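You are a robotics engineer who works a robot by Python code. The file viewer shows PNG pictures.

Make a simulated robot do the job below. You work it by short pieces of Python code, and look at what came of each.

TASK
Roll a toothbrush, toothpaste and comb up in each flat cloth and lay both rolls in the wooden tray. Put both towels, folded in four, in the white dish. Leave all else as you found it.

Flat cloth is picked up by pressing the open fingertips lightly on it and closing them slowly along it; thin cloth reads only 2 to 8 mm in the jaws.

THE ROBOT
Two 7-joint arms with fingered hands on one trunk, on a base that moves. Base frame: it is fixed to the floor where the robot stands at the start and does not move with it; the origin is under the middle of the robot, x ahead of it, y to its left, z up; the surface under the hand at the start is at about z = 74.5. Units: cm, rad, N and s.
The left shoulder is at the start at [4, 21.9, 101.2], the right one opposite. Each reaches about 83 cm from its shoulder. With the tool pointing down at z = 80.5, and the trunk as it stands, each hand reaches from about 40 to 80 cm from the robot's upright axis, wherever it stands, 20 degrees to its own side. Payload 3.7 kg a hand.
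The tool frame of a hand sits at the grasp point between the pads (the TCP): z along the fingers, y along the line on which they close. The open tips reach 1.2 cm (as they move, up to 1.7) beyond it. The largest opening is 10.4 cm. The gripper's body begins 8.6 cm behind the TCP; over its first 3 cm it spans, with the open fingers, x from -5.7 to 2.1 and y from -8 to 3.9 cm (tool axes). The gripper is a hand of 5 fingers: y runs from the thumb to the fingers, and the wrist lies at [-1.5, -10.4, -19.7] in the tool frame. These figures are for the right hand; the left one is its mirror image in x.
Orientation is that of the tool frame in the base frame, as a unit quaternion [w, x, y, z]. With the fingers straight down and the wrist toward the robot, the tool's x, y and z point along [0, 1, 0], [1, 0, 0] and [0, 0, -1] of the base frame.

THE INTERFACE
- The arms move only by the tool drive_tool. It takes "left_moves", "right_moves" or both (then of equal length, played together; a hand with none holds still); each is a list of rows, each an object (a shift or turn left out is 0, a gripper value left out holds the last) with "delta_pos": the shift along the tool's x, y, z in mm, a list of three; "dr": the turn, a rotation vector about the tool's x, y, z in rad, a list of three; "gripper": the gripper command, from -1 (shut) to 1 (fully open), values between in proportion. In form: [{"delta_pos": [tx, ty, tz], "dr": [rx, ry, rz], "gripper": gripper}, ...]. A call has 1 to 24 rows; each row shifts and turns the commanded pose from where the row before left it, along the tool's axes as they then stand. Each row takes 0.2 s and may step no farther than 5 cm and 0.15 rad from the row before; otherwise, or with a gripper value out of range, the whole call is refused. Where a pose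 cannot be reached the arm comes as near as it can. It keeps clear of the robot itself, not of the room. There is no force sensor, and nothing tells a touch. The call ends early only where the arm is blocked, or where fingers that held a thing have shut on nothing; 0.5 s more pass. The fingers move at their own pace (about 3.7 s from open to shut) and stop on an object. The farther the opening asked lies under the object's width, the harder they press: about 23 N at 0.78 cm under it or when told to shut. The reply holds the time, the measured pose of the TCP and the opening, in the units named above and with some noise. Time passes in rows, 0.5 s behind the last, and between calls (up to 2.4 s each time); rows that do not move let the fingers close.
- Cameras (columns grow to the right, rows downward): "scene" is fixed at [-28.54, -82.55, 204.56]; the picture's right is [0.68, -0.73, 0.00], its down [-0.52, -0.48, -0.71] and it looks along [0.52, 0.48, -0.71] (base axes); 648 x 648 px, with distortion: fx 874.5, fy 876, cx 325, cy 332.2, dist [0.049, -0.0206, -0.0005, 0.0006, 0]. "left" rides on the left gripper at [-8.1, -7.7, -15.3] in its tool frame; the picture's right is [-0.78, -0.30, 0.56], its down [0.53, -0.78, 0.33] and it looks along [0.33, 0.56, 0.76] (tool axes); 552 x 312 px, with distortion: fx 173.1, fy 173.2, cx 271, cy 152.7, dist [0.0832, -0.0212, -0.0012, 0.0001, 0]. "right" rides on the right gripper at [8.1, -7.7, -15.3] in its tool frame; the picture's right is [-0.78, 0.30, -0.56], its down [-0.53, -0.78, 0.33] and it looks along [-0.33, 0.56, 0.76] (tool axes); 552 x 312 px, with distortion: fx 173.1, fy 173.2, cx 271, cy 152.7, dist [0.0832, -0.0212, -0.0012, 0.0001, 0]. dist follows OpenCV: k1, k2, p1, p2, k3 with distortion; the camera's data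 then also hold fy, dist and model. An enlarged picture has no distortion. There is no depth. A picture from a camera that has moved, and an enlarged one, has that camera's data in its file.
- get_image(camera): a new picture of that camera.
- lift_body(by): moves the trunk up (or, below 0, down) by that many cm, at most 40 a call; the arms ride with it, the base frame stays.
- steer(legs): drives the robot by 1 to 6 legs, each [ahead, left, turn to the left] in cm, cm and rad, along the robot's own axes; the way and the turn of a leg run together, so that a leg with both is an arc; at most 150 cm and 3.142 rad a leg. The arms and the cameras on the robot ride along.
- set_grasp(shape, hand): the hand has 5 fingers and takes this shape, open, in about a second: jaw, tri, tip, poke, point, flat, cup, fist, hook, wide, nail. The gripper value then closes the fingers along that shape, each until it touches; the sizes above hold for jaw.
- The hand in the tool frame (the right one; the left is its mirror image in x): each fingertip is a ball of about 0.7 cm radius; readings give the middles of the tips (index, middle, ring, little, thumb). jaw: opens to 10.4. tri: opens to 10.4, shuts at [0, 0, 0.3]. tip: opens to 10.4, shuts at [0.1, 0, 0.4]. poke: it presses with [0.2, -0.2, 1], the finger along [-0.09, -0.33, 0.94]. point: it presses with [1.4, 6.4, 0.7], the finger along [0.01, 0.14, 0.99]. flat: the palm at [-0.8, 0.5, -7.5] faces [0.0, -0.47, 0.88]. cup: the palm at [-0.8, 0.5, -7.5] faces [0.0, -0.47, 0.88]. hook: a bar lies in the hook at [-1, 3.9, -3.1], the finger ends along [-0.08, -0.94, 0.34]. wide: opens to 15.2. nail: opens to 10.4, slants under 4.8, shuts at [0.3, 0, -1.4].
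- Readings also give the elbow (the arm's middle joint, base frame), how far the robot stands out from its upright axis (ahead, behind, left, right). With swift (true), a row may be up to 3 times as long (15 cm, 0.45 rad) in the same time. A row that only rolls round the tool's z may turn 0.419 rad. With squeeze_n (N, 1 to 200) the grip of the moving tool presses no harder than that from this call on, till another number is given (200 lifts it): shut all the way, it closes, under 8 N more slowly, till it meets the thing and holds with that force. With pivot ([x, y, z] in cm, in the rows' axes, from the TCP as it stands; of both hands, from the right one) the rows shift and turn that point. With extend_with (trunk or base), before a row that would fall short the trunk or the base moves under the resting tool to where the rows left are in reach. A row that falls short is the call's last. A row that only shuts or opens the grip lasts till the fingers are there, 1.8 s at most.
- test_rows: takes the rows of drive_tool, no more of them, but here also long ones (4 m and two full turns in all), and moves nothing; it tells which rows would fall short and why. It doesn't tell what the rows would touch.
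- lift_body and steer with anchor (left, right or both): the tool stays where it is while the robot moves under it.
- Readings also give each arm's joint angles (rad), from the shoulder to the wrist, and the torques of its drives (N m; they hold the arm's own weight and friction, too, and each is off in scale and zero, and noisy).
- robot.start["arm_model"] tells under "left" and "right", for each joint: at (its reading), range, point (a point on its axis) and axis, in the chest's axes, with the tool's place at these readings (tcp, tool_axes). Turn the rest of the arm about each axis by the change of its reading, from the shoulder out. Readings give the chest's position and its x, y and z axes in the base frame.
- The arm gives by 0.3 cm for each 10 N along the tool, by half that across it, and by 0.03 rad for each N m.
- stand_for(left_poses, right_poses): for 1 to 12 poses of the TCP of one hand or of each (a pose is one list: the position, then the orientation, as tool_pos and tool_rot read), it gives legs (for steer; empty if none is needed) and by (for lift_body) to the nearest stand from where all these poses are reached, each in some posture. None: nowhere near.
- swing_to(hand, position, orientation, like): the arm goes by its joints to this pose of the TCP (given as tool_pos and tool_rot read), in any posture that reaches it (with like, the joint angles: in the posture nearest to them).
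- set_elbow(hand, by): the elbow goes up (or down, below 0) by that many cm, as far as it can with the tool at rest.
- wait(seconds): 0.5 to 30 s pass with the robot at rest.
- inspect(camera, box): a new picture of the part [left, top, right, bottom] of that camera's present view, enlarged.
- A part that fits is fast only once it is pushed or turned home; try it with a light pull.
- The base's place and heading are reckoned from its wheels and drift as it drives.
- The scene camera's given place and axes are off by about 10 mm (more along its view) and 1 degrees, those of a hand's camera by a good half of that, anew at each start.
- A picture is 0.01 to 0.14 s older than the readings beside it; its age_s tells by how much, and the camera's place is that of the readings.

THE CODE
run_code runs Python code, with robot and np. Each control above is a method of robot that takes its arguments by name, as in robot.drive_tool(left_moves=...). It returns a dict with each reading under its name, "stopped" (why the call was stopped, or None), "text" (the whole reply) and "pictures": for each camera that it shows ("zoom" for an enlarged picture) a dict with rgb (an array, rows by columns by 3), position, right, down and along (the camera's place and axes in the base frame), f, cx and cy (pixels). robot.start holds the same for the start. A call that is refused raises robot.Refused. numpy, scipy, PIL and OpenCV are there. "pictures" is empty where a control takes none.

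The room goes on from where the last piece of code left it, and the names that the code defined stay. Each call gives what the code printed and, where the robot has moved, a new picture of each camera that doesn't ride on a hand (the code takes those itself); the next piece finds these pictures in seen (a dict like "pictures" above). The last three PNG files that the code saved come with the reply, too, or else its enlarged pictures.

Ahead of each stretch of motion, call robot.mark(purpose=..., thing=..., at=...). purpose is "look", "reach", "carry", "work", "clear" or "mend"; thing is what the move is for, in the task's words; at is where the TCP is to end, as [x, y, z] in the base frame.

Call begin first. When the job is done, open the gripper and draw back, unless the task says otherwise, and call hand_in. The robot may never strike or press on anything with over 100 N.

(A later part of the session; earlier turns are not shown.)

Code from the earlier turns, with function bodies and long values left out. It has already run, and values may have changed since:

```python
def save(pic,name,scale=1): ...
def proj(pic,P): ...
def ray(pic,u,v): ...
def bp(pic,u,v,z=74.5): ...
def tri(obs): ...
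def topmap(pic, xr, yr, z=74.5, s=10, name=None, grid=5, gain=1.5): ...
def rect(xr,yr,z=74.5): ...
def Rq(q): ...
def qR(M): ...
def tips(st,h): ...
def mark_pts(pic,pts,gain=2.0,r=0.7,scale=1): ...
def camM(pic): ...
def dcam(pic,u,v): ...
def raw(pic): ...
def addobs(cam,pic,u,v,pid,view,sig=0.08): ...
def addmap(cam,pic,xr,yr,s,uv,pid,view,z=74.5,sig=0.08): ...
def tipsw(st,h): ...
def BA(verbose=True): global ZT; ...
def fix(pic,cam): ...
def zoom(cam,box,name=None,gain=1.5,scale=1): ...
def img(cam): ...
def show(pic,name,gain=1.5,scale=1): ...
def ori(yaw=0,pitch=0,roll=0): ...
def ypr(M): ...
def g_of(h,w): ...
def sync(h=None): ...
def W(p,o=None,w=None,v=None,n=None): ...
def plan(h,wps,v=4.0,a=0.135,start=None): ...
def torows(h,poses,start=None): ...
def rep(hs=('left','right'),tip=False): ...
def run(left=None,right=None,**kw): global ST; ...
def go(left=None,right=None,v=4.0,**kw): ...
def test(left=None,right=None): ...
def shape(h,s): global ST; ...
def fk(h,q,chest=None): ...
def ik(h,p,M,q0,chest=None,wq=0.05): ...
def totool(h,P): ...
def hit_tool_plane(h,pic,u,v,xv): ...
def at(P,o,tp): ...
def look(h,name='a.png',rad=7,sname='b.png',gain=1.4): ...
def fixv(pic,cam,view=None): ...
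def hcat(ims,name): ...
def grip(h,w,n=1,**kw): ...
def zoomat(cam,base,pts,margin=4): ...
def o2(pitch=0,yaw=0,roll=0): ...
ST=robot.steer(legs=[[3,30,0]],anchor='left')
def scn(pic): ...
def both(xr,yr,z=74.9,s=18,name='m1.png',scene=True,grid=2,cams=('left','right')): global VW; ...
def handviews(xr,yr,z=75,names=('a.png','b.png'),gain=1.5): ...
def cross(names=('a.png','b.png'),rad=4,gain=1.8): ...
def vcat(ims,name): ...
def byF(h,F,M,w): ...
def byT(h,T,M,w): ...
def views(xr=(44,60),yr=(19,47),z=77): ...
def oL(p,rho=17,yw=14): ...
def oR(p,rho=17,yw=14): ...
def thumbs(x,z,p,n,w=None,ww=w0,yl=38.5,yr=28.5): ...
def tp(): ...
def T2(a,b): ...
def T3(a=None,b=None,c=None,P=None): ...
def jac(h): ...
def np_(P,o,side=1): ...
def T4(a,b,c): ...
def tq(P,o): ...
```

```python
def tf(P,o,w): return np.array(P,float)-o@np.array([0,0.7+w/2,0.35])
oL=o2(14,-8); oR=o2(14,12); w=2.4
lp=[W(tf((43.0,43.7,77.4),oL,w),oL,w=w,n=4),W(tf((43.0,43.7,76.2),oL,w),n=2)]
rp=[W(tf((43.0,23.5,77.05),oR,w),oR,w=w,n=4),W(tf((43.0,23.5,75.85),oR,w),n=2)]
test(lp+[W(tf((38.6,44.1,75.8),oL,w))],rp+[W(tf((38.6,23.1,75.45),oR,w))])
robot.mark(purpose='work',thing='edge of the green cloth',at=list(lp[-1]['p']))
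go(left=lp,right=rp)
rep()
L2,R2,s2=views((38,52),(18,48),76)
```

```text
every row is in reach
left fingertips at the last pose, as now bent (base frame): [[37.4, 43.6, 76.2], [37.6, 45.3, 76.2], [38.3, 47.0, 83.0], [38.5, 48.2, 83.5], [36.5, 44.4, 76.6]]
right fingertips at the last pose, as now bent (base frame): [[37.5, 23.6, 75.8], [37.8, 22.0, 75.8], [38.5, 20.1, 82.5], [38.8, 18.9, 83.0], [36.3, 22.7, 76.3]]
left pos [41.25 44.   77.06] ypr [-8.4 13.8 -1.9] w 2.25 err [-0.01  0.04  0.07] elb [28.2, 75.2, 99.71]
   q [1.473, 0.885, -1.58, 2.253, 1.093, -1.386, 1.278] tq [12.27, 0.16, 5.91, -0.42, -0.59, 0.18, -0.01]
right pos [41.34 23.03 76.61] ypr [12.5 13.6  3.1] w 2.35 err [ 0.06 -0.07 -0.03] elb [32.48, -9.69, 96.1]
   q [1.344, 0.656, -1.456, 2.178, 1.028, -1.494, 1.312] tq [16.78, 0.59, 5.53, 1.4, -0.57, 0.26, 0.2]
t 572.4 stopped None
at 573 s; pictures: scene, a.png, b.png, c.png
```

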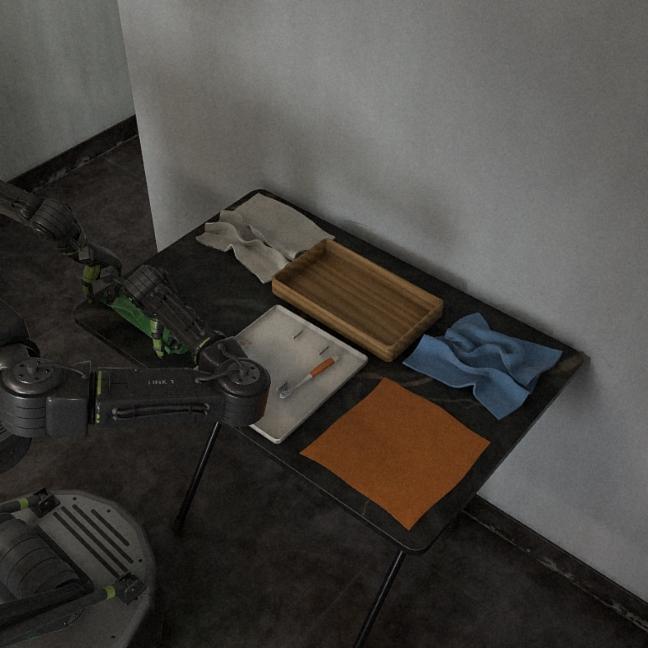

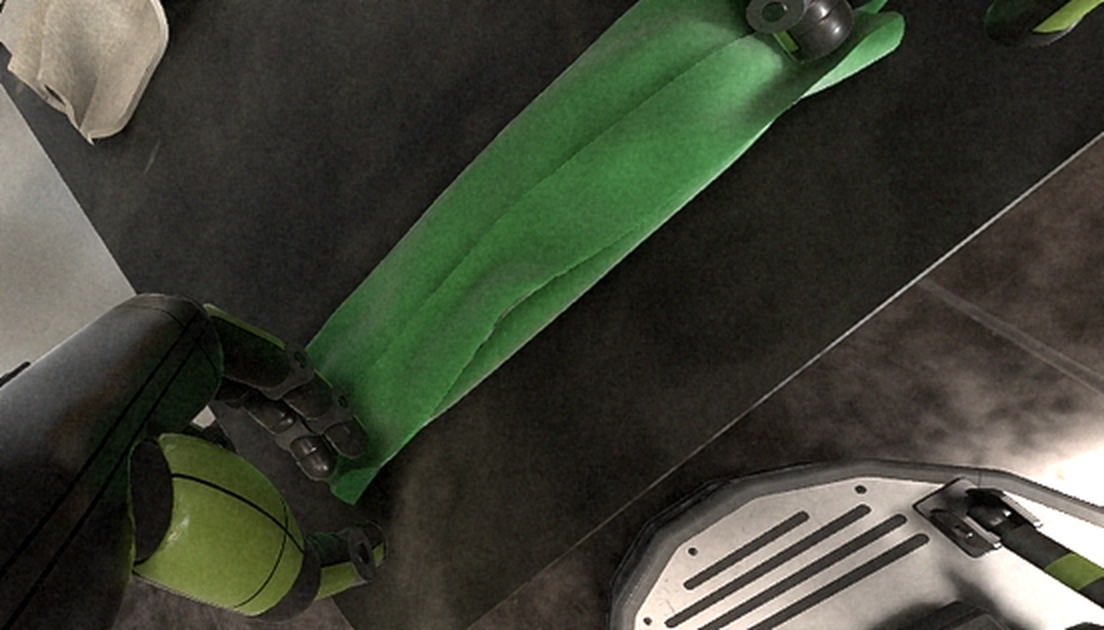

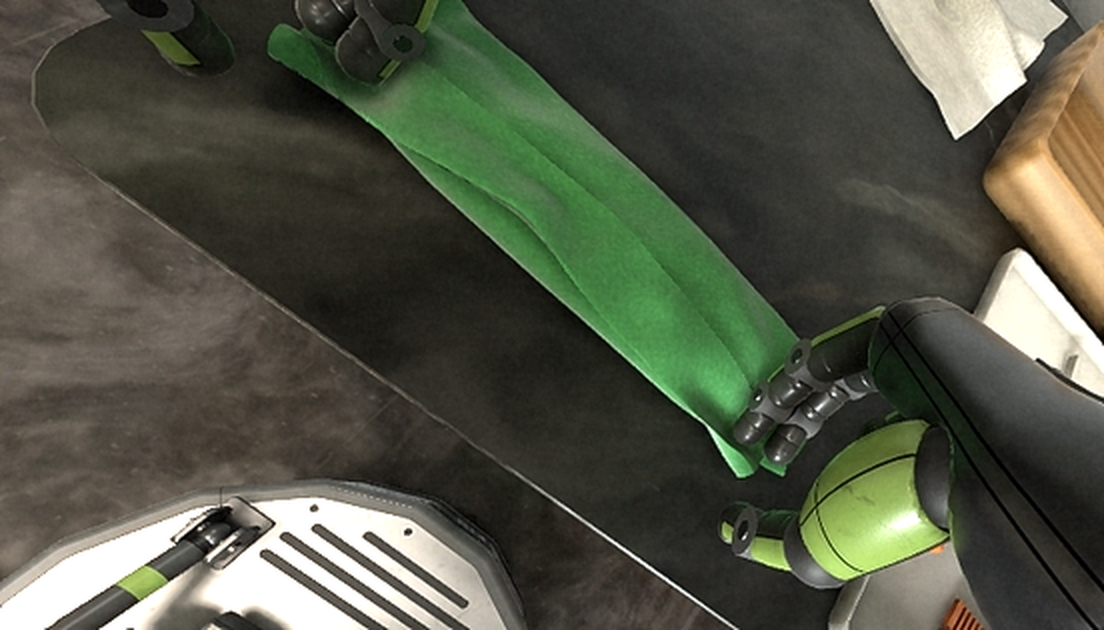

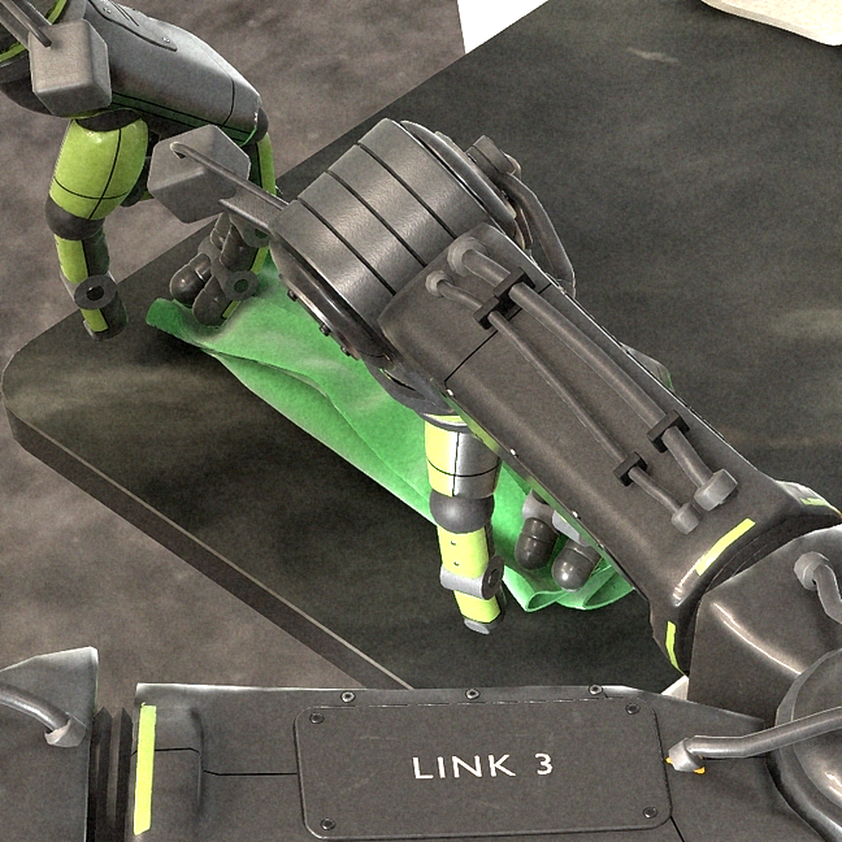

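```python
robot.mark(purpose='work',thing='edge of the green cloth',at=list(tf((40.5,43.85,76.0),oL,w)))
go(left=[W(tf((40.5,43.85,76.0),oL,w),n=5)],right=[W(tf((40.5,23.35,75.65),oR,w),n=5)])
rep()
L2,R2,s2=views((36,52),(18,48),76)
```

```text
left pos [38.78 44.17 76.83] ypr [-8.4 13.8 -1.9] w 2.25 err [0.02 0.06 0.04] elb [27.49, 75.8, 99.41]
   q [1.457, 0.913, -1.581, 2.344, 1.066, -1.41, 1.335] tq [12.36, 0.25, 5.74, -0.25, -0.54, 0.12, -0.06]
right pos [38.81 22.94 76.45] ypr [12.3 13.6  3. ] w 2.35 err [ 0.03 -0.01  0.01] elb [32.2, -9.99, 95.79]
   q [1.328, 0.668, -1.461, 2.269, 1.007, -1.531, 1.381] tq [16.48, -0.6, 5.47, 1.69, -0.55, 0.08, 0.2]
t 574.9 stopped None
at 575 s; pictures: scene, a.png, b.png, c.png
```

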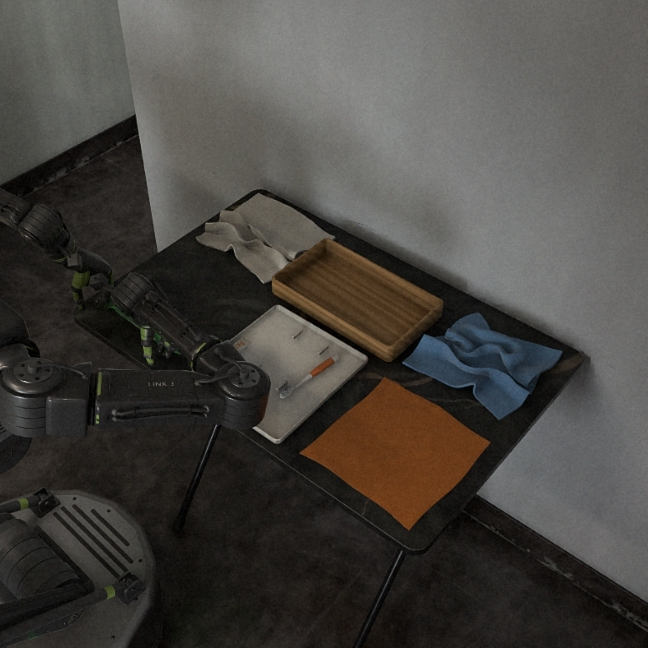

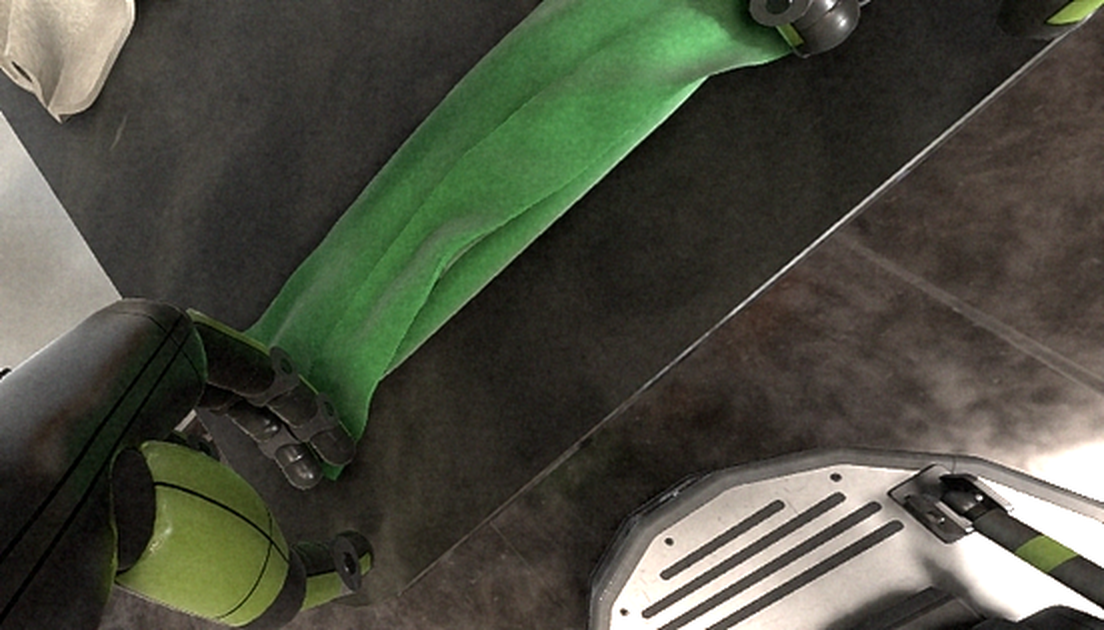

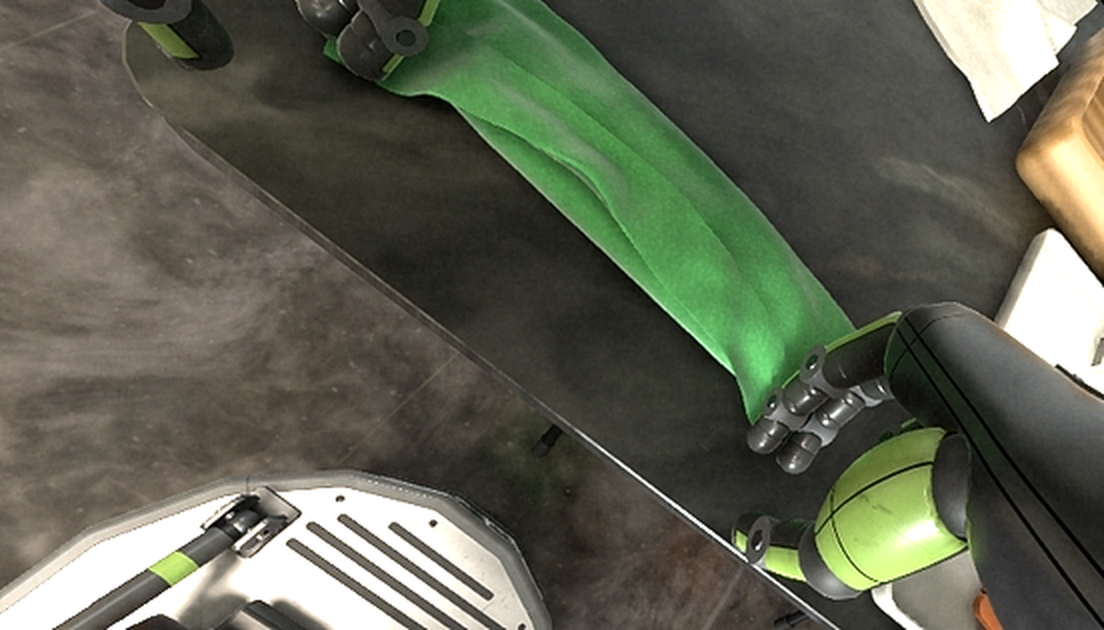

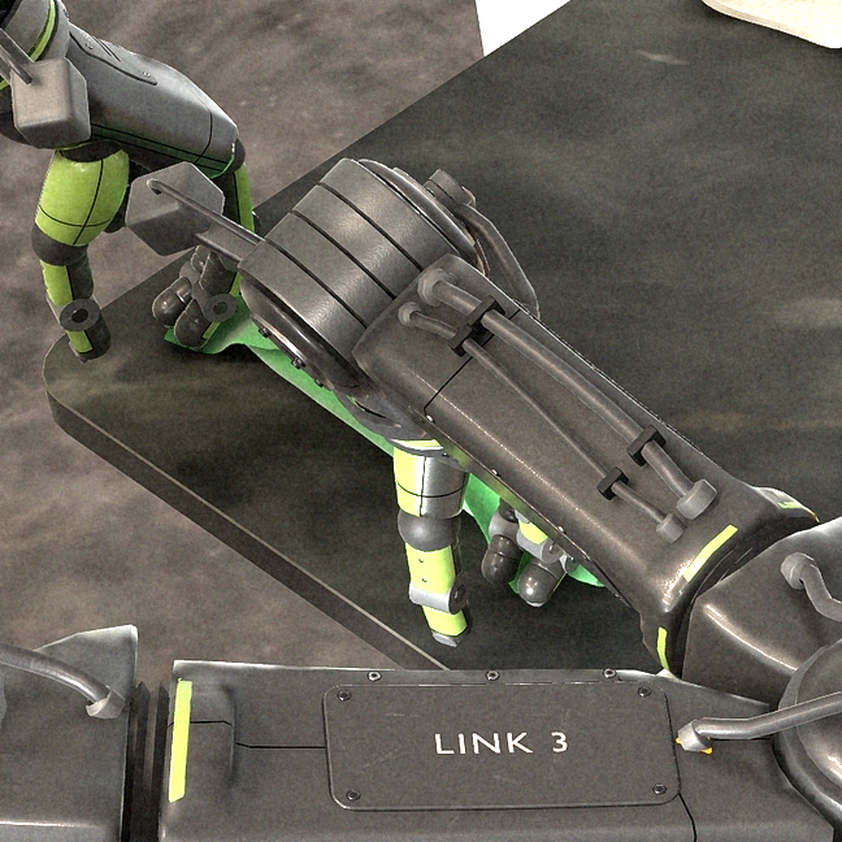

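```python
both((36,52),(18,48),z=76.8,s=24,name='m1.png',scene=False)
```

```text
at 575 s; pictures: m1.png
```

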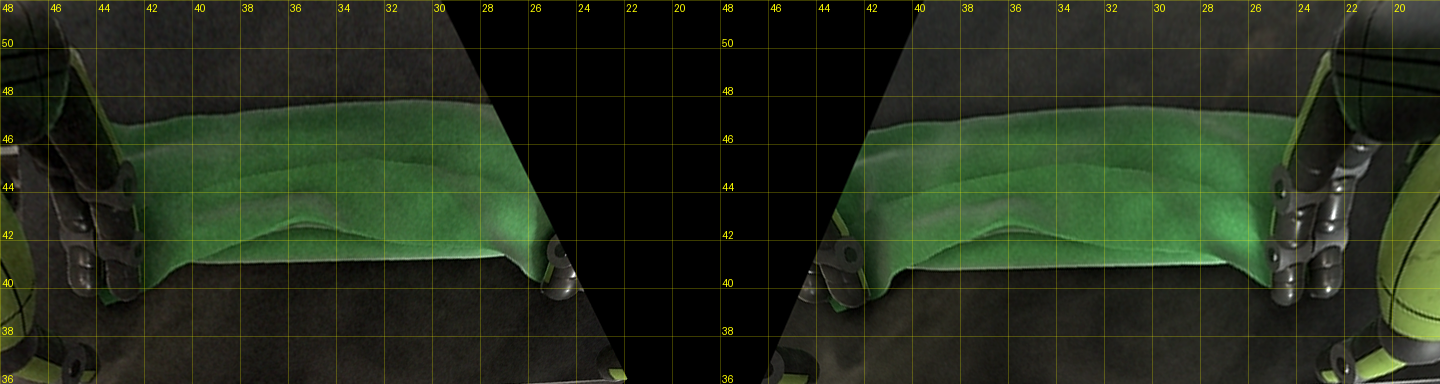

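```python
robot.mark(purpose='reach',thing='edge of the green cloth',at=list(tf((44.6,33.0,78.7),oR,w)))
go(left=[W(tf((40.5,44.2,78.5),oL,w),n=2),W((41.5,52.5,81.5),o2(8,-12),n=4),W(None,n=2)],
   right=[W(tf((40.5,23.3,78.4),oR,w),n=2),W(tf((42.5,27.0,80.0),oR,w),n=3),W(tf((44.6,33.0,78.7),oR,w),n=3)])
rep()
L2,R2,s2=views((38,50),(22,46),77)
```

```text
left pos [41.44 52.63 81.52] ypr [-12.4   7.9  -1.8] w 2.25 err [-0.06  0.13  0.02] elb [19.0, 81.18, 101.3]
   q [1.511, 1.234, -1.473, 2.327, 1.199, -1.276, 0.937] tq [10.19, 0.91, 5.81, -1.03, -0.51, 0.38, -0.04]
right pos [42.99 32.58 79.5 ] ypr [12.3 13.5  2.9] w 2.35 err [ 0.11 -0.02  0.01] elb [37.09, -0.2, 97.1]
   q [1.405, 0.328, -1.422, 1.955, 1.063, -1.593, 1.381] tq [19.4, -0.64, 6.24, 0.85, -0.47, 0.32, 0.15]
t 577.6 stopped None
at 578 s; pictures: scene, a.png, b.png, c.png
```

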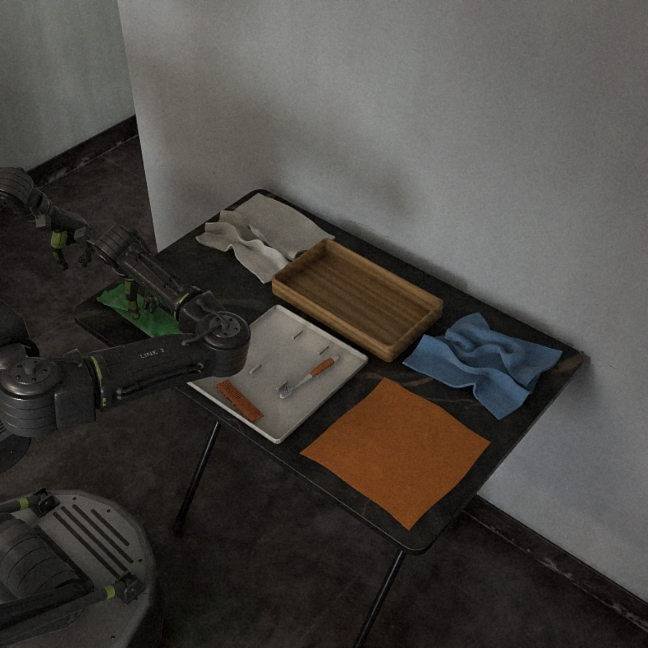

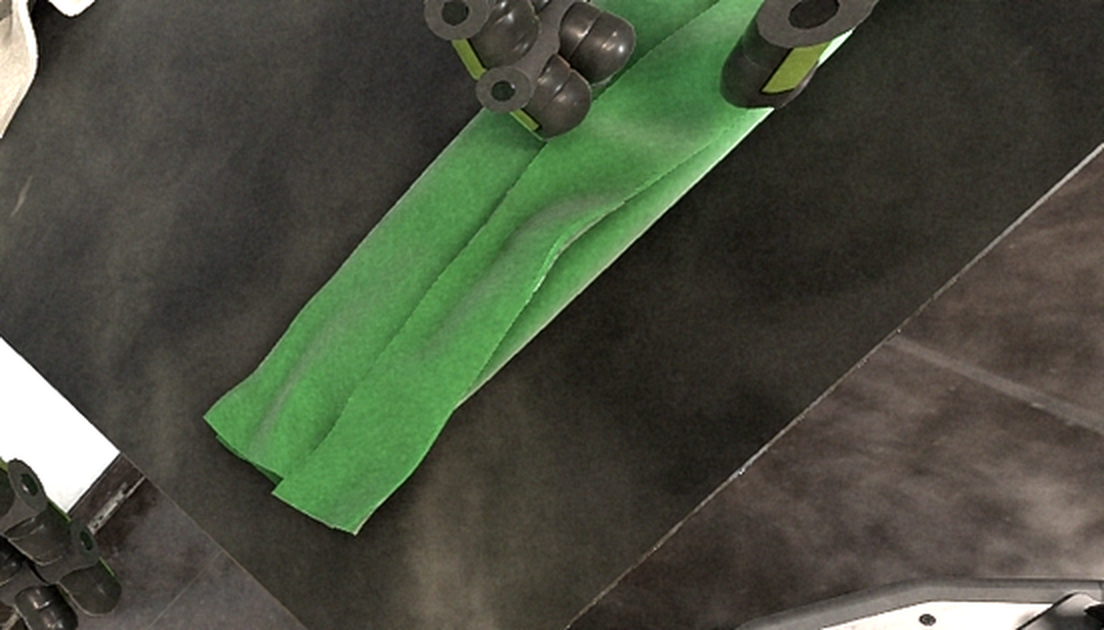

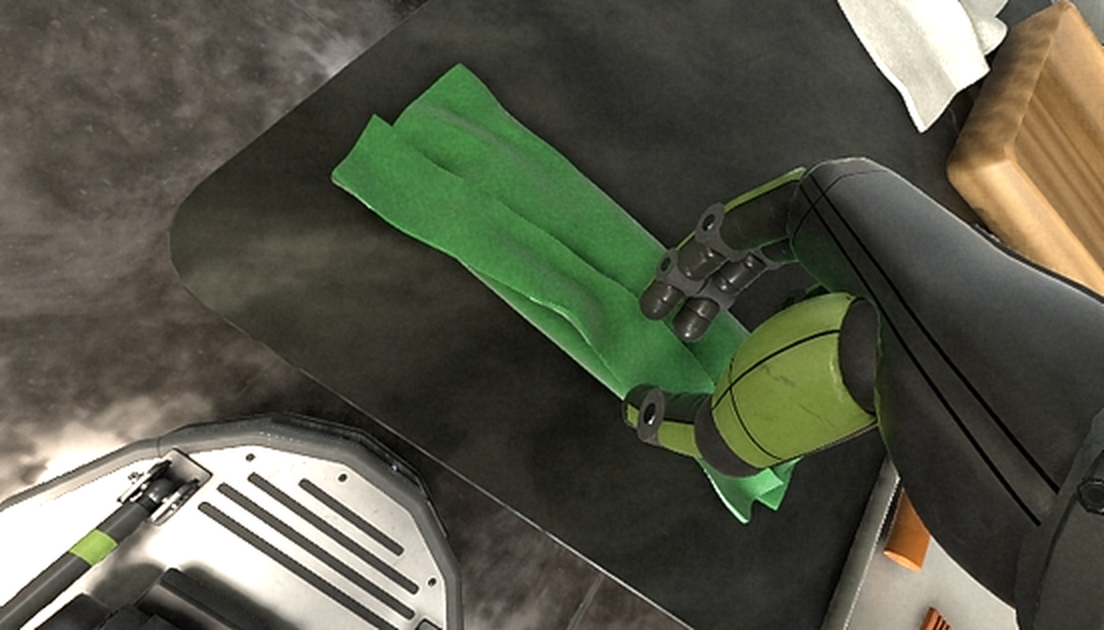

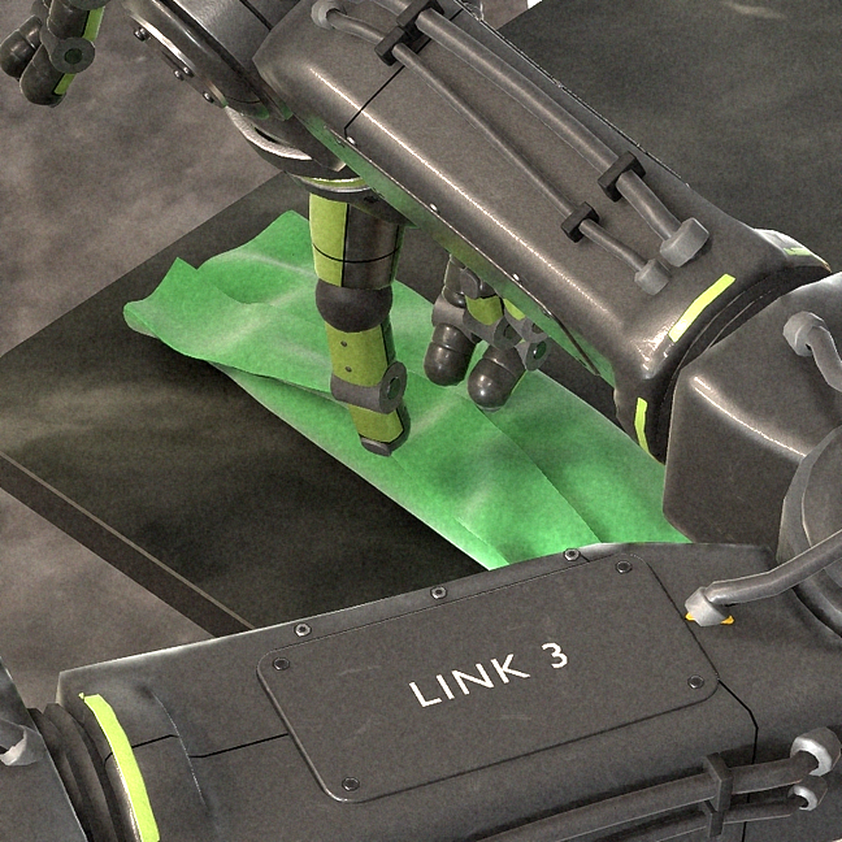

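```python
def curve_tri(pa,pts_a,sa,pb,pts_b,sb,zs=np.arange(74.5,80,0.05)):
    # for each point on curve a, find the z at which it projects onto the polyline b
    out=[]
    B=np.array(pts_b,float)/sb
    for u,v in pts_a:
        best=None
        for z in zs:
            P=bp(pa,u/sa,v/sa,z); q=proj(pb,np.array([P]))[0]
            d=min(np.linalg.norm(q-(B[i]+np.clip(np.dot(q-B[i],B[i+1]-B[i])/np.dot(B[i+1]-B[i],B[i+1]-B[i]),0,1)*(B[i+1]-B[i]))) for i in range(len(B)-1))
            if best is None or d<best[0]: best=(d,P)
        out.append(np.r_[best[1],best[0]].round(2))
    return np.array(out)
print(curve_tri(s2,[(470,403),(520,458),(570,510)],1.3,L2,[(400,330),(470,235),(545,145),(600,92),(650,50),(715,3)],2))
print(T3(a=(275,492),b=(375,116),c=(178,258)), T3(a=(355,532),b=(333,177),c=(125,312)), T3(a=(205,418),b=(460,65),c=(290,211)))
print(tips(ST,'right').round(2))
```

```text
[[44.54 31.95 78.4   0.  ]
 [44.08 29.02 78.3   0.25]
 [44.61 27.58 76.65  4.87]]
(array([43.29, 45.71, 76.71]), array([0.11, 0.26, 0.18])) (array([40.6 , 44.94, 76.67]), array([0.15, 0.26, 0.19])) (array([47.55, 45.53, 76.07]), array([0.15, 0.29, 0.16]))
[[44.51 33.87 78.65]
 [44.9  32.03 78.58]
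 [44.15 30.01 84.99]
 [44.42 28.89 85.47]
 [41.03 32.2  79.6 ]]
at 578 s; pictures: none, as the robot has not moved
```

```python
robot.mark(purpose='work',thing='edge of the green cloth',at=list(tf((44.1,33.0,77.7),oR,w)))
go(right=[W(tf((44.1,33.0,77.7),oR,w),n=3)])
rep(('right',))
L2,R2,s2=views((38,50),(22,46),77)
```

```text
right pos [42.46 32.61 78.5 ] ypr [12.3 13.5  2.9] w 2.35 err [0.08 0.01 0.01] elb [37.0, -0.3, 96.41]
   q [1.386, 0.33, -1.438, 1.972, 1.038, -1.588, 1.4] tq [18.88, -0.6, 5.99, 1.48, -0.54, 0.23, 0.18]
t 578.6 stopped None
at 579 s; pictures: scene, a.png, b.png, c.png
```

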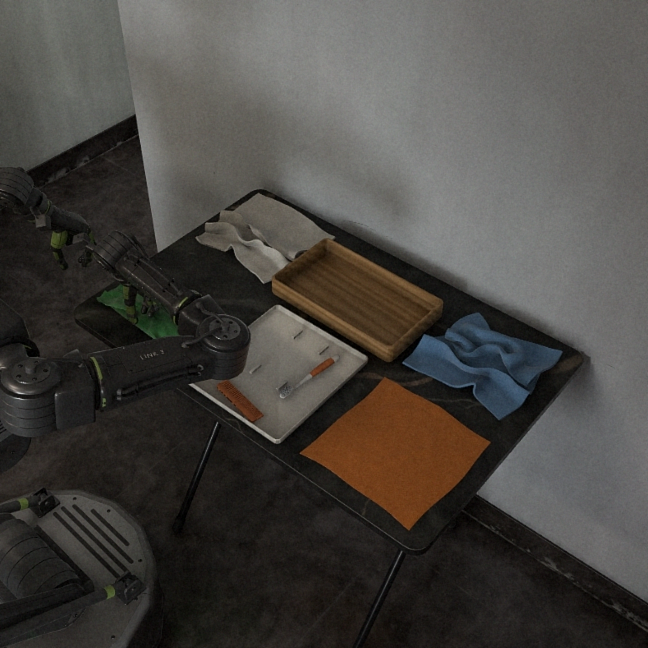

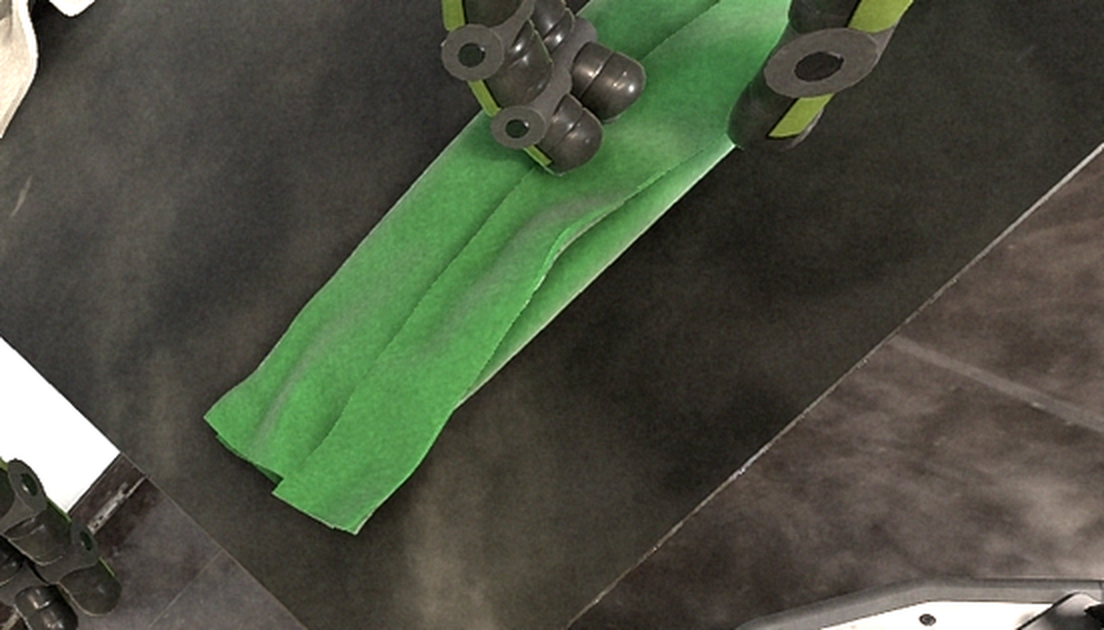

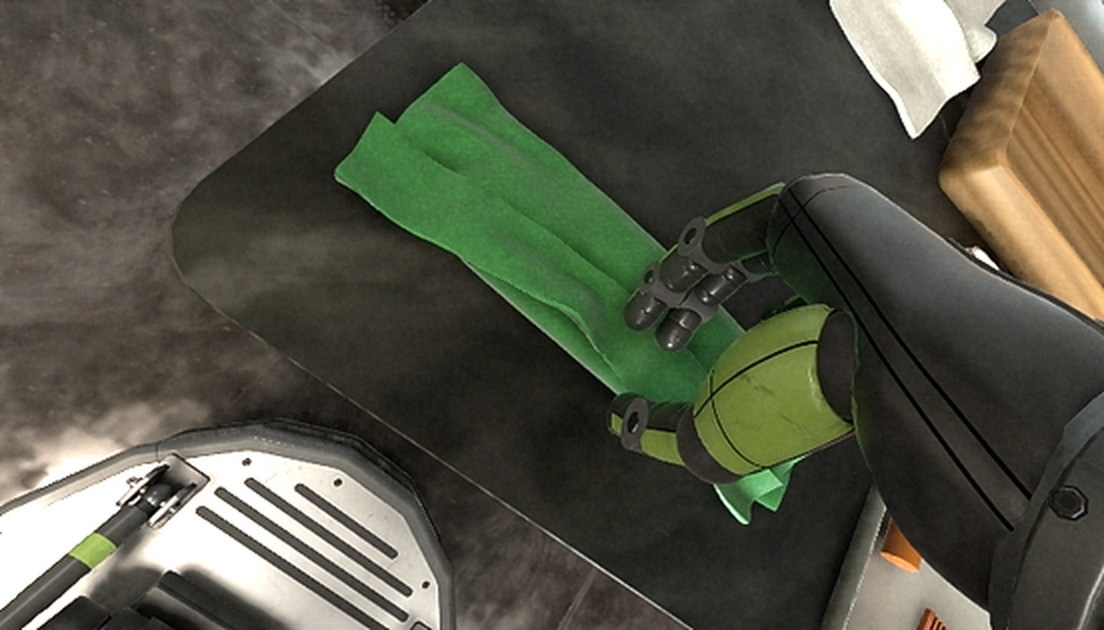

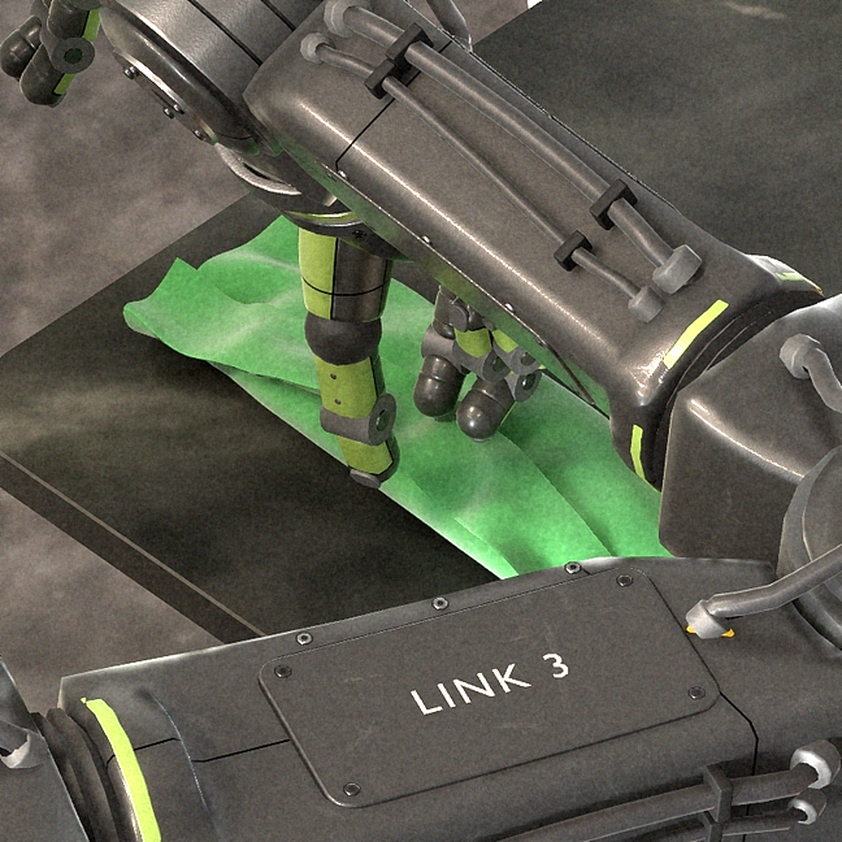

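```python
go(right=[W(tf((43.2,33.0,77.5),oR,w),n=2),W(tf((41.6,33.0,77.35),oR,w),n=3)])
rep(('right',))
L2,R2,s2=views((37,50),(22,46),77)
```

```text
right pos [39.95 32.56 78.16] ypr [12.5 13.5  3. ] w 2.35 err [ 0.07 -0.04  0.02] elb [36.9, -0.19, 96.0]
   q [1.37, 0.328, -1.445, 2.054, 1.023, -1.625, 1.471] tq [18.43, -1.98, 5.76, 1.18, -0.56, 0.04, 0.2]
t 579.9 stopped None
at 580 s; pictures: scene, a.png, b.png, c.png
```

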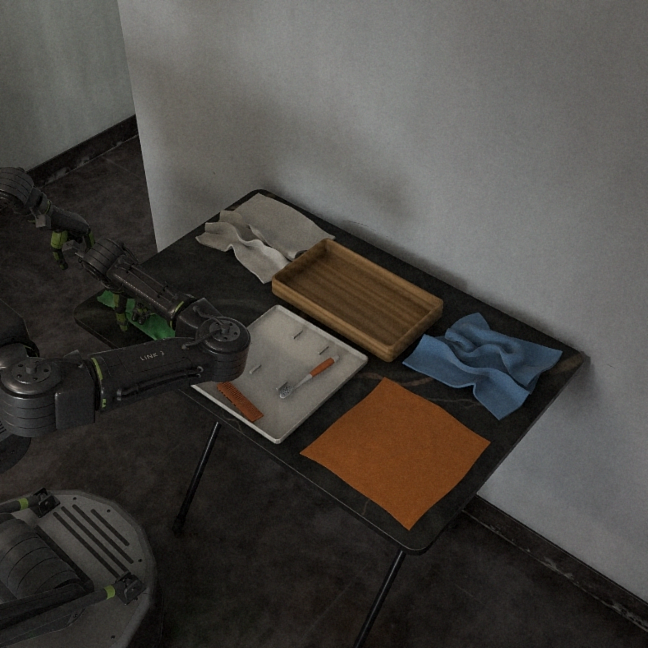

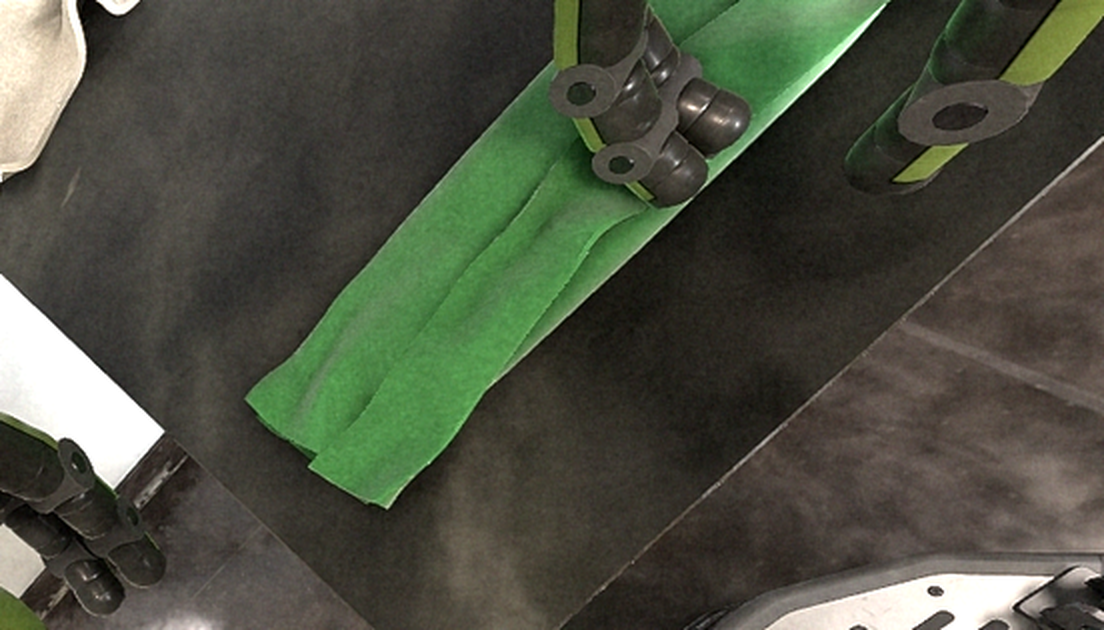

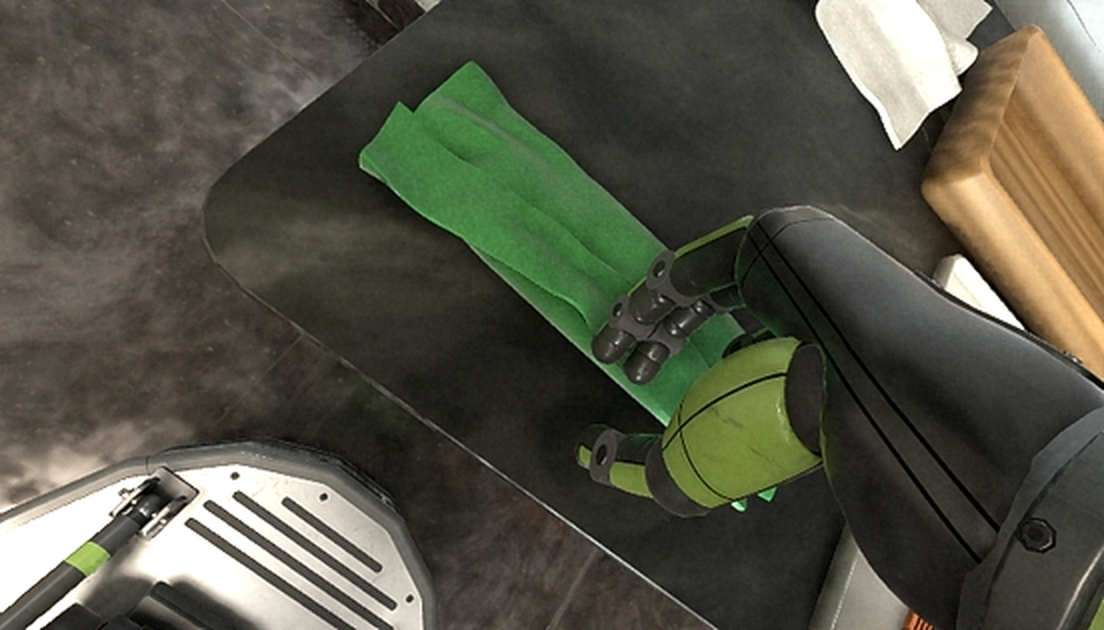

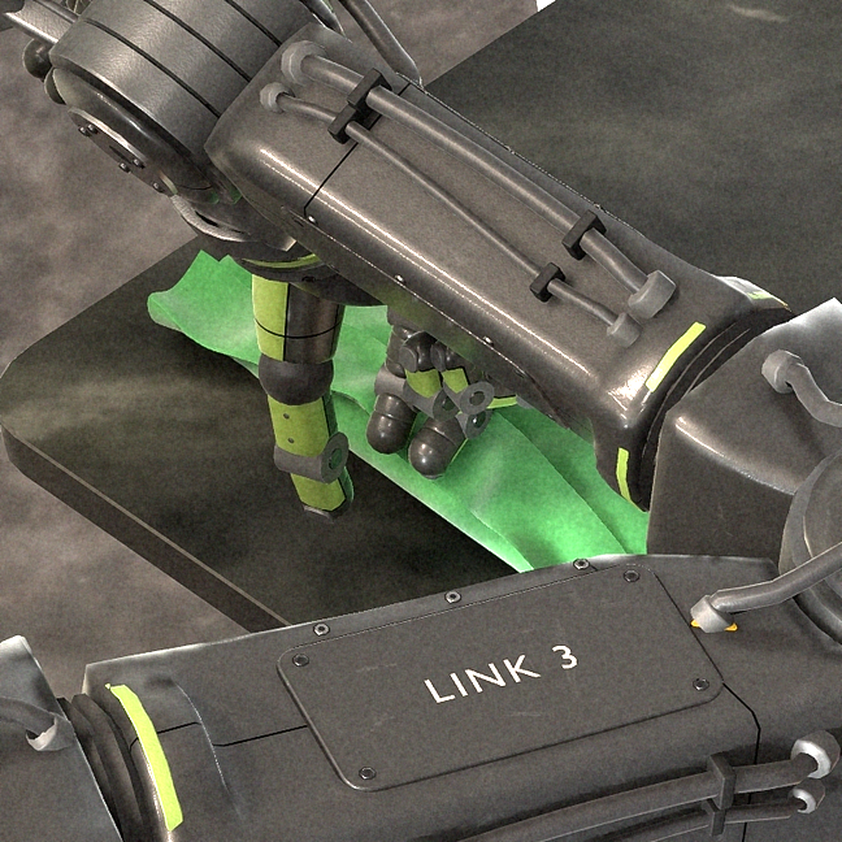

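```python
robot.mark(purpose='reach',thing='edge of the green cloth',at=[44.3,43.8,78.8])
go(left=[W(None,w=1.3,n=2),W((43.5,47.5,80.5),o2(3,-9),n=3),W((44.3,43.8,78.9),o2(0,-8),n=3)],
   right=[W((40.6,31.5,80.0),o2(10,12),w=1.3,n=2),W((43.0,26.0,80.0),o2(3,12),n=3),W((44.0,23.3,78.6),o2(0,12),n=3)])
rep(tip=True)
L2,R2,s2=views((37,50),(18,48),76)
both((37,51),(18,48),z=76.2,s=24,name='c.png',scene=False)
```

```text
left pos [44.25 43.83 78.94] ypr [-8.3 -0.2  0. ] w 1.38 err [-0.05  0.03  0.04] elb [27.81, 75.5, 98.61]
   q [1.438, 0.899, -1.527, 2.33, 0.843, -1.408, 1.332] tq [12.11, 1.18, 5.69, -0.06, -0.87, 0.06, 0.0]
   tips [[-0.82, 1.34, 0.47], [0.94, 1.27, 0.43], [2.53, -0.76, -5.55], [3.66, -0.76, -6.22], [-0.06, -1.49, 0.31]]
right pos [44.05 23.17 78.62] ypr [12.   0.1  0.1] w 1.33 err [ 0.05 -0.13  0.02] elb [32.61, -9.69, 96.01]
   q [1.361, 0.656, -1.457, 2.26, 0.801, -1.531, 1.361] tq [16.96, -0.18, 5.59, 1.55, -0.84, 0.2, 0.22]
   tips [[0.92, 1.3, 0.44], [-0.87, 1.32, 0.39], [-2.48, -0.71, -5.61], [-3.61, -0.8, -6.14], [0.0, -1.37, 0.33]]
t 581.9 stopped None
at 582 s; pictures: scene, a.png, b.png, c.png
```

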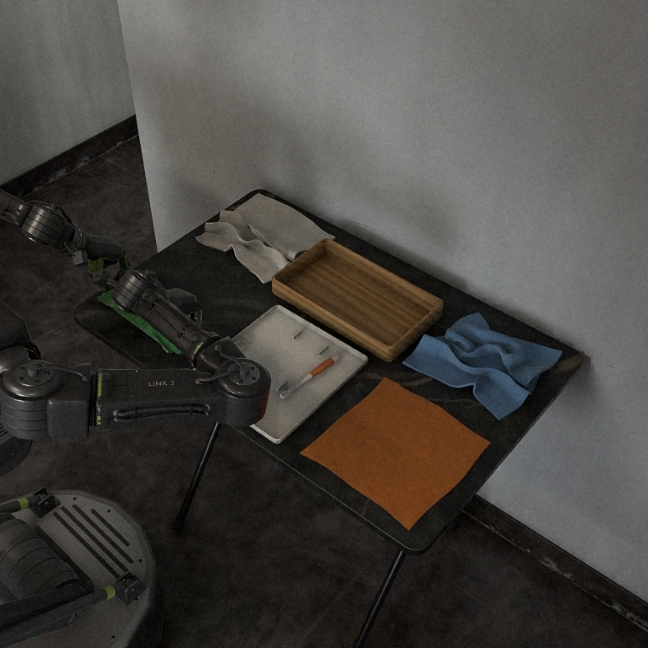

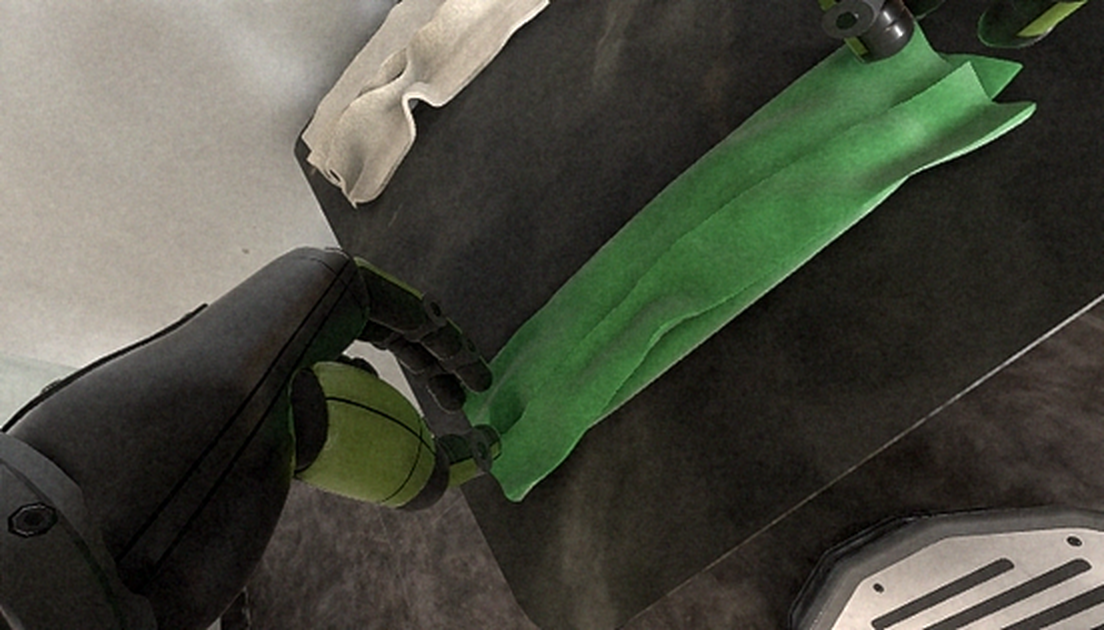

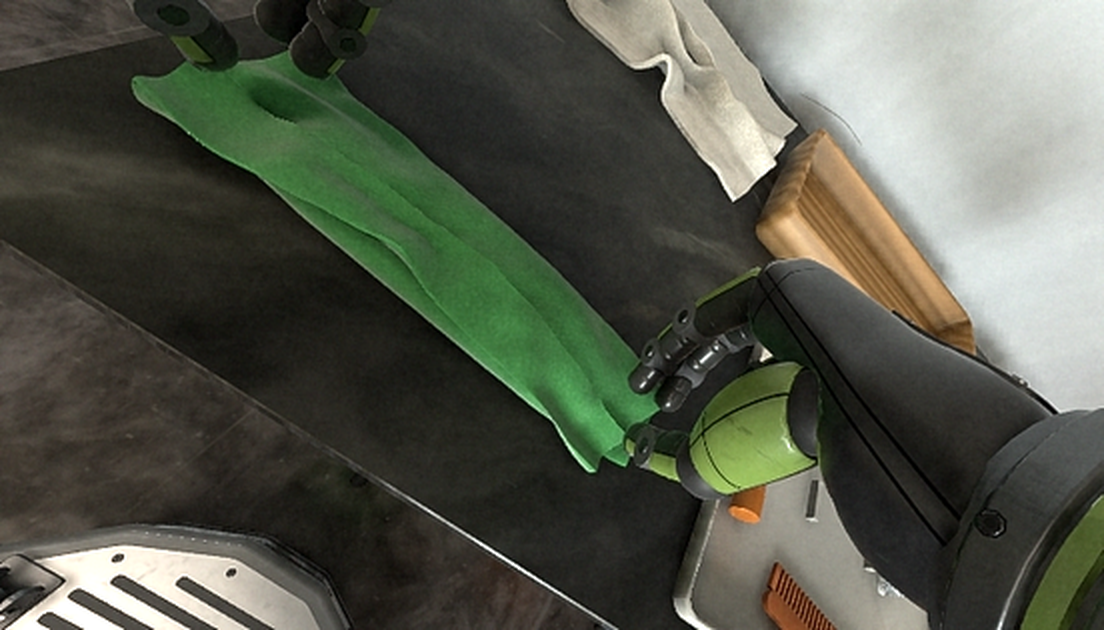

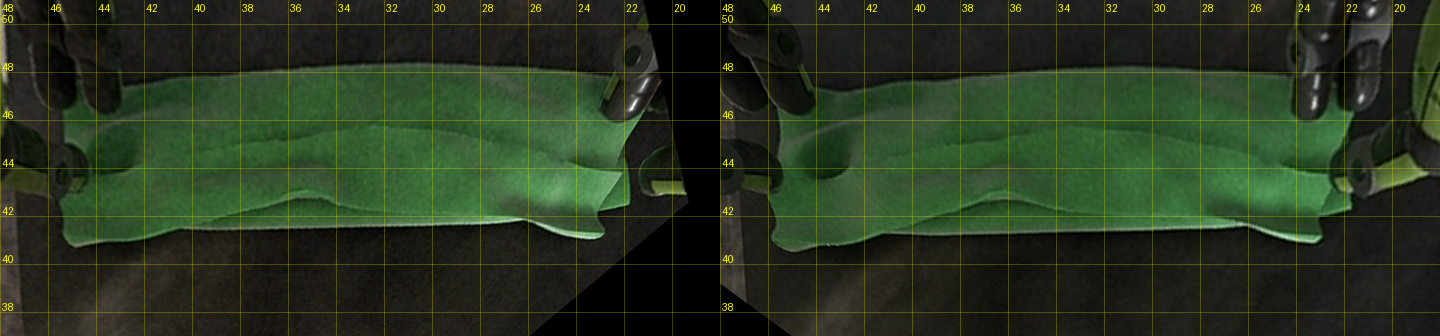

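```python
robot.mark(purpose='work',thing='edge of the green cloth',at=[42.0,43.85,75.85])
go(left=[W((44.45,43.8,77.0),n=2),W((44.45,43.8,76.05),n=3)],right=[W((44.35,23.75,76.7),n=2),W((44.35,23.75,75.7),n=3)])
rep()
def spread(p0,yaw,w0,w1,n,dy,dz,dp):
    out=[]
    for k in range(1,n+1):
        f=k/n; wk=w0+(w1-w0)*f; o=o2(dp*f,yaw); d=o2(0,yaw)[:,1]
        out.append(W(np.array(p0)-d*(wk-w0)/2+[0,dy*f,dz*f],o,w=wk,n=1))
    return out
lp=spread((44.45,43.8,76.05),-8,1.3,6.3,10,-0.3,-0.15,-3); rp=spread((44.35,23.75,75.7),12,1.3,6.3,10,0.6,-0.15,-3)
go(left=lp[:6],right=rp[:6],squeeze_n=20)
rep(tip=True)
L2,R2,s2=views((37,50),(18,48),76)
```

```text
left pos [44.39 43.83 76.28] ypr [-8.3 -0.2 -0.1] w 1.39 err [-0.06  0.03  0.23] elb [27.68, 75.52, 97.09]
   q [1.375, 0.897, -1.56, 2.309, 0.756, -1.37, 1.342] tq [11.31, 1.44, 4.78, -0.65, -0.5, -0.07, -0.1]
right pos [44.47 23.72 75.88] ypr [12.  0.  0.] w 1.34 err [ 0.12 -0.03  0.18] elb [32.59, -9.2, 94.71]
   q [1.319, 0.639, -1.513, 2.222, 0.721, -1.484, 1.377] tq [15.89, -0.23, 4.6, 1.21, -0.52, 0.08, 0.14]
t 583.3 stopped None
left pos [42.88 43.89 76.09] ypr [-8.2 -1.6  0.4] w 4.59 err [-0.08  0.06  0.13] elb [27.3, 75.7, 96.7]
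   q [1.354, 0.908, -1.571, 2.379, 0.691, -1.412, 1.391] tq [11.71, 1.43, 4.96, 0.05, -0.52, -0.09, -0.1]
   tips [[-0.91, 2.85, 0.36], [0.87, 2.7, 0.36], [2.53, -0.76, -5.55], [3.66, -0.76, -6.22], [-0.06, -3.13, 0.27]]
right pos [42.94 23.75 75.7 ] ypr [12.  -1.5 -0.2] w 3.71 err [ 0.06 -0.05  0.09] elb [32.39, -9.29, 94.21]
   q [1.3, 0.642, -1.529, 2.288, 0.663, -1.524, 1.424] tq [15.66, 0.64, 4.88, 1.61, -0.74, 0.19, 0.16]
   tips [[0.75, 2.4, 0.3], [-0.91, 2.38, 0.21], [-2.49, -0.67, -5.83], [-3.72, -0.84, -6.43], [0.17, -1.52, 0.06]]
t 585.0 stopped None
at 586 s; pictures: scene, a.png, b.png, c.png
```

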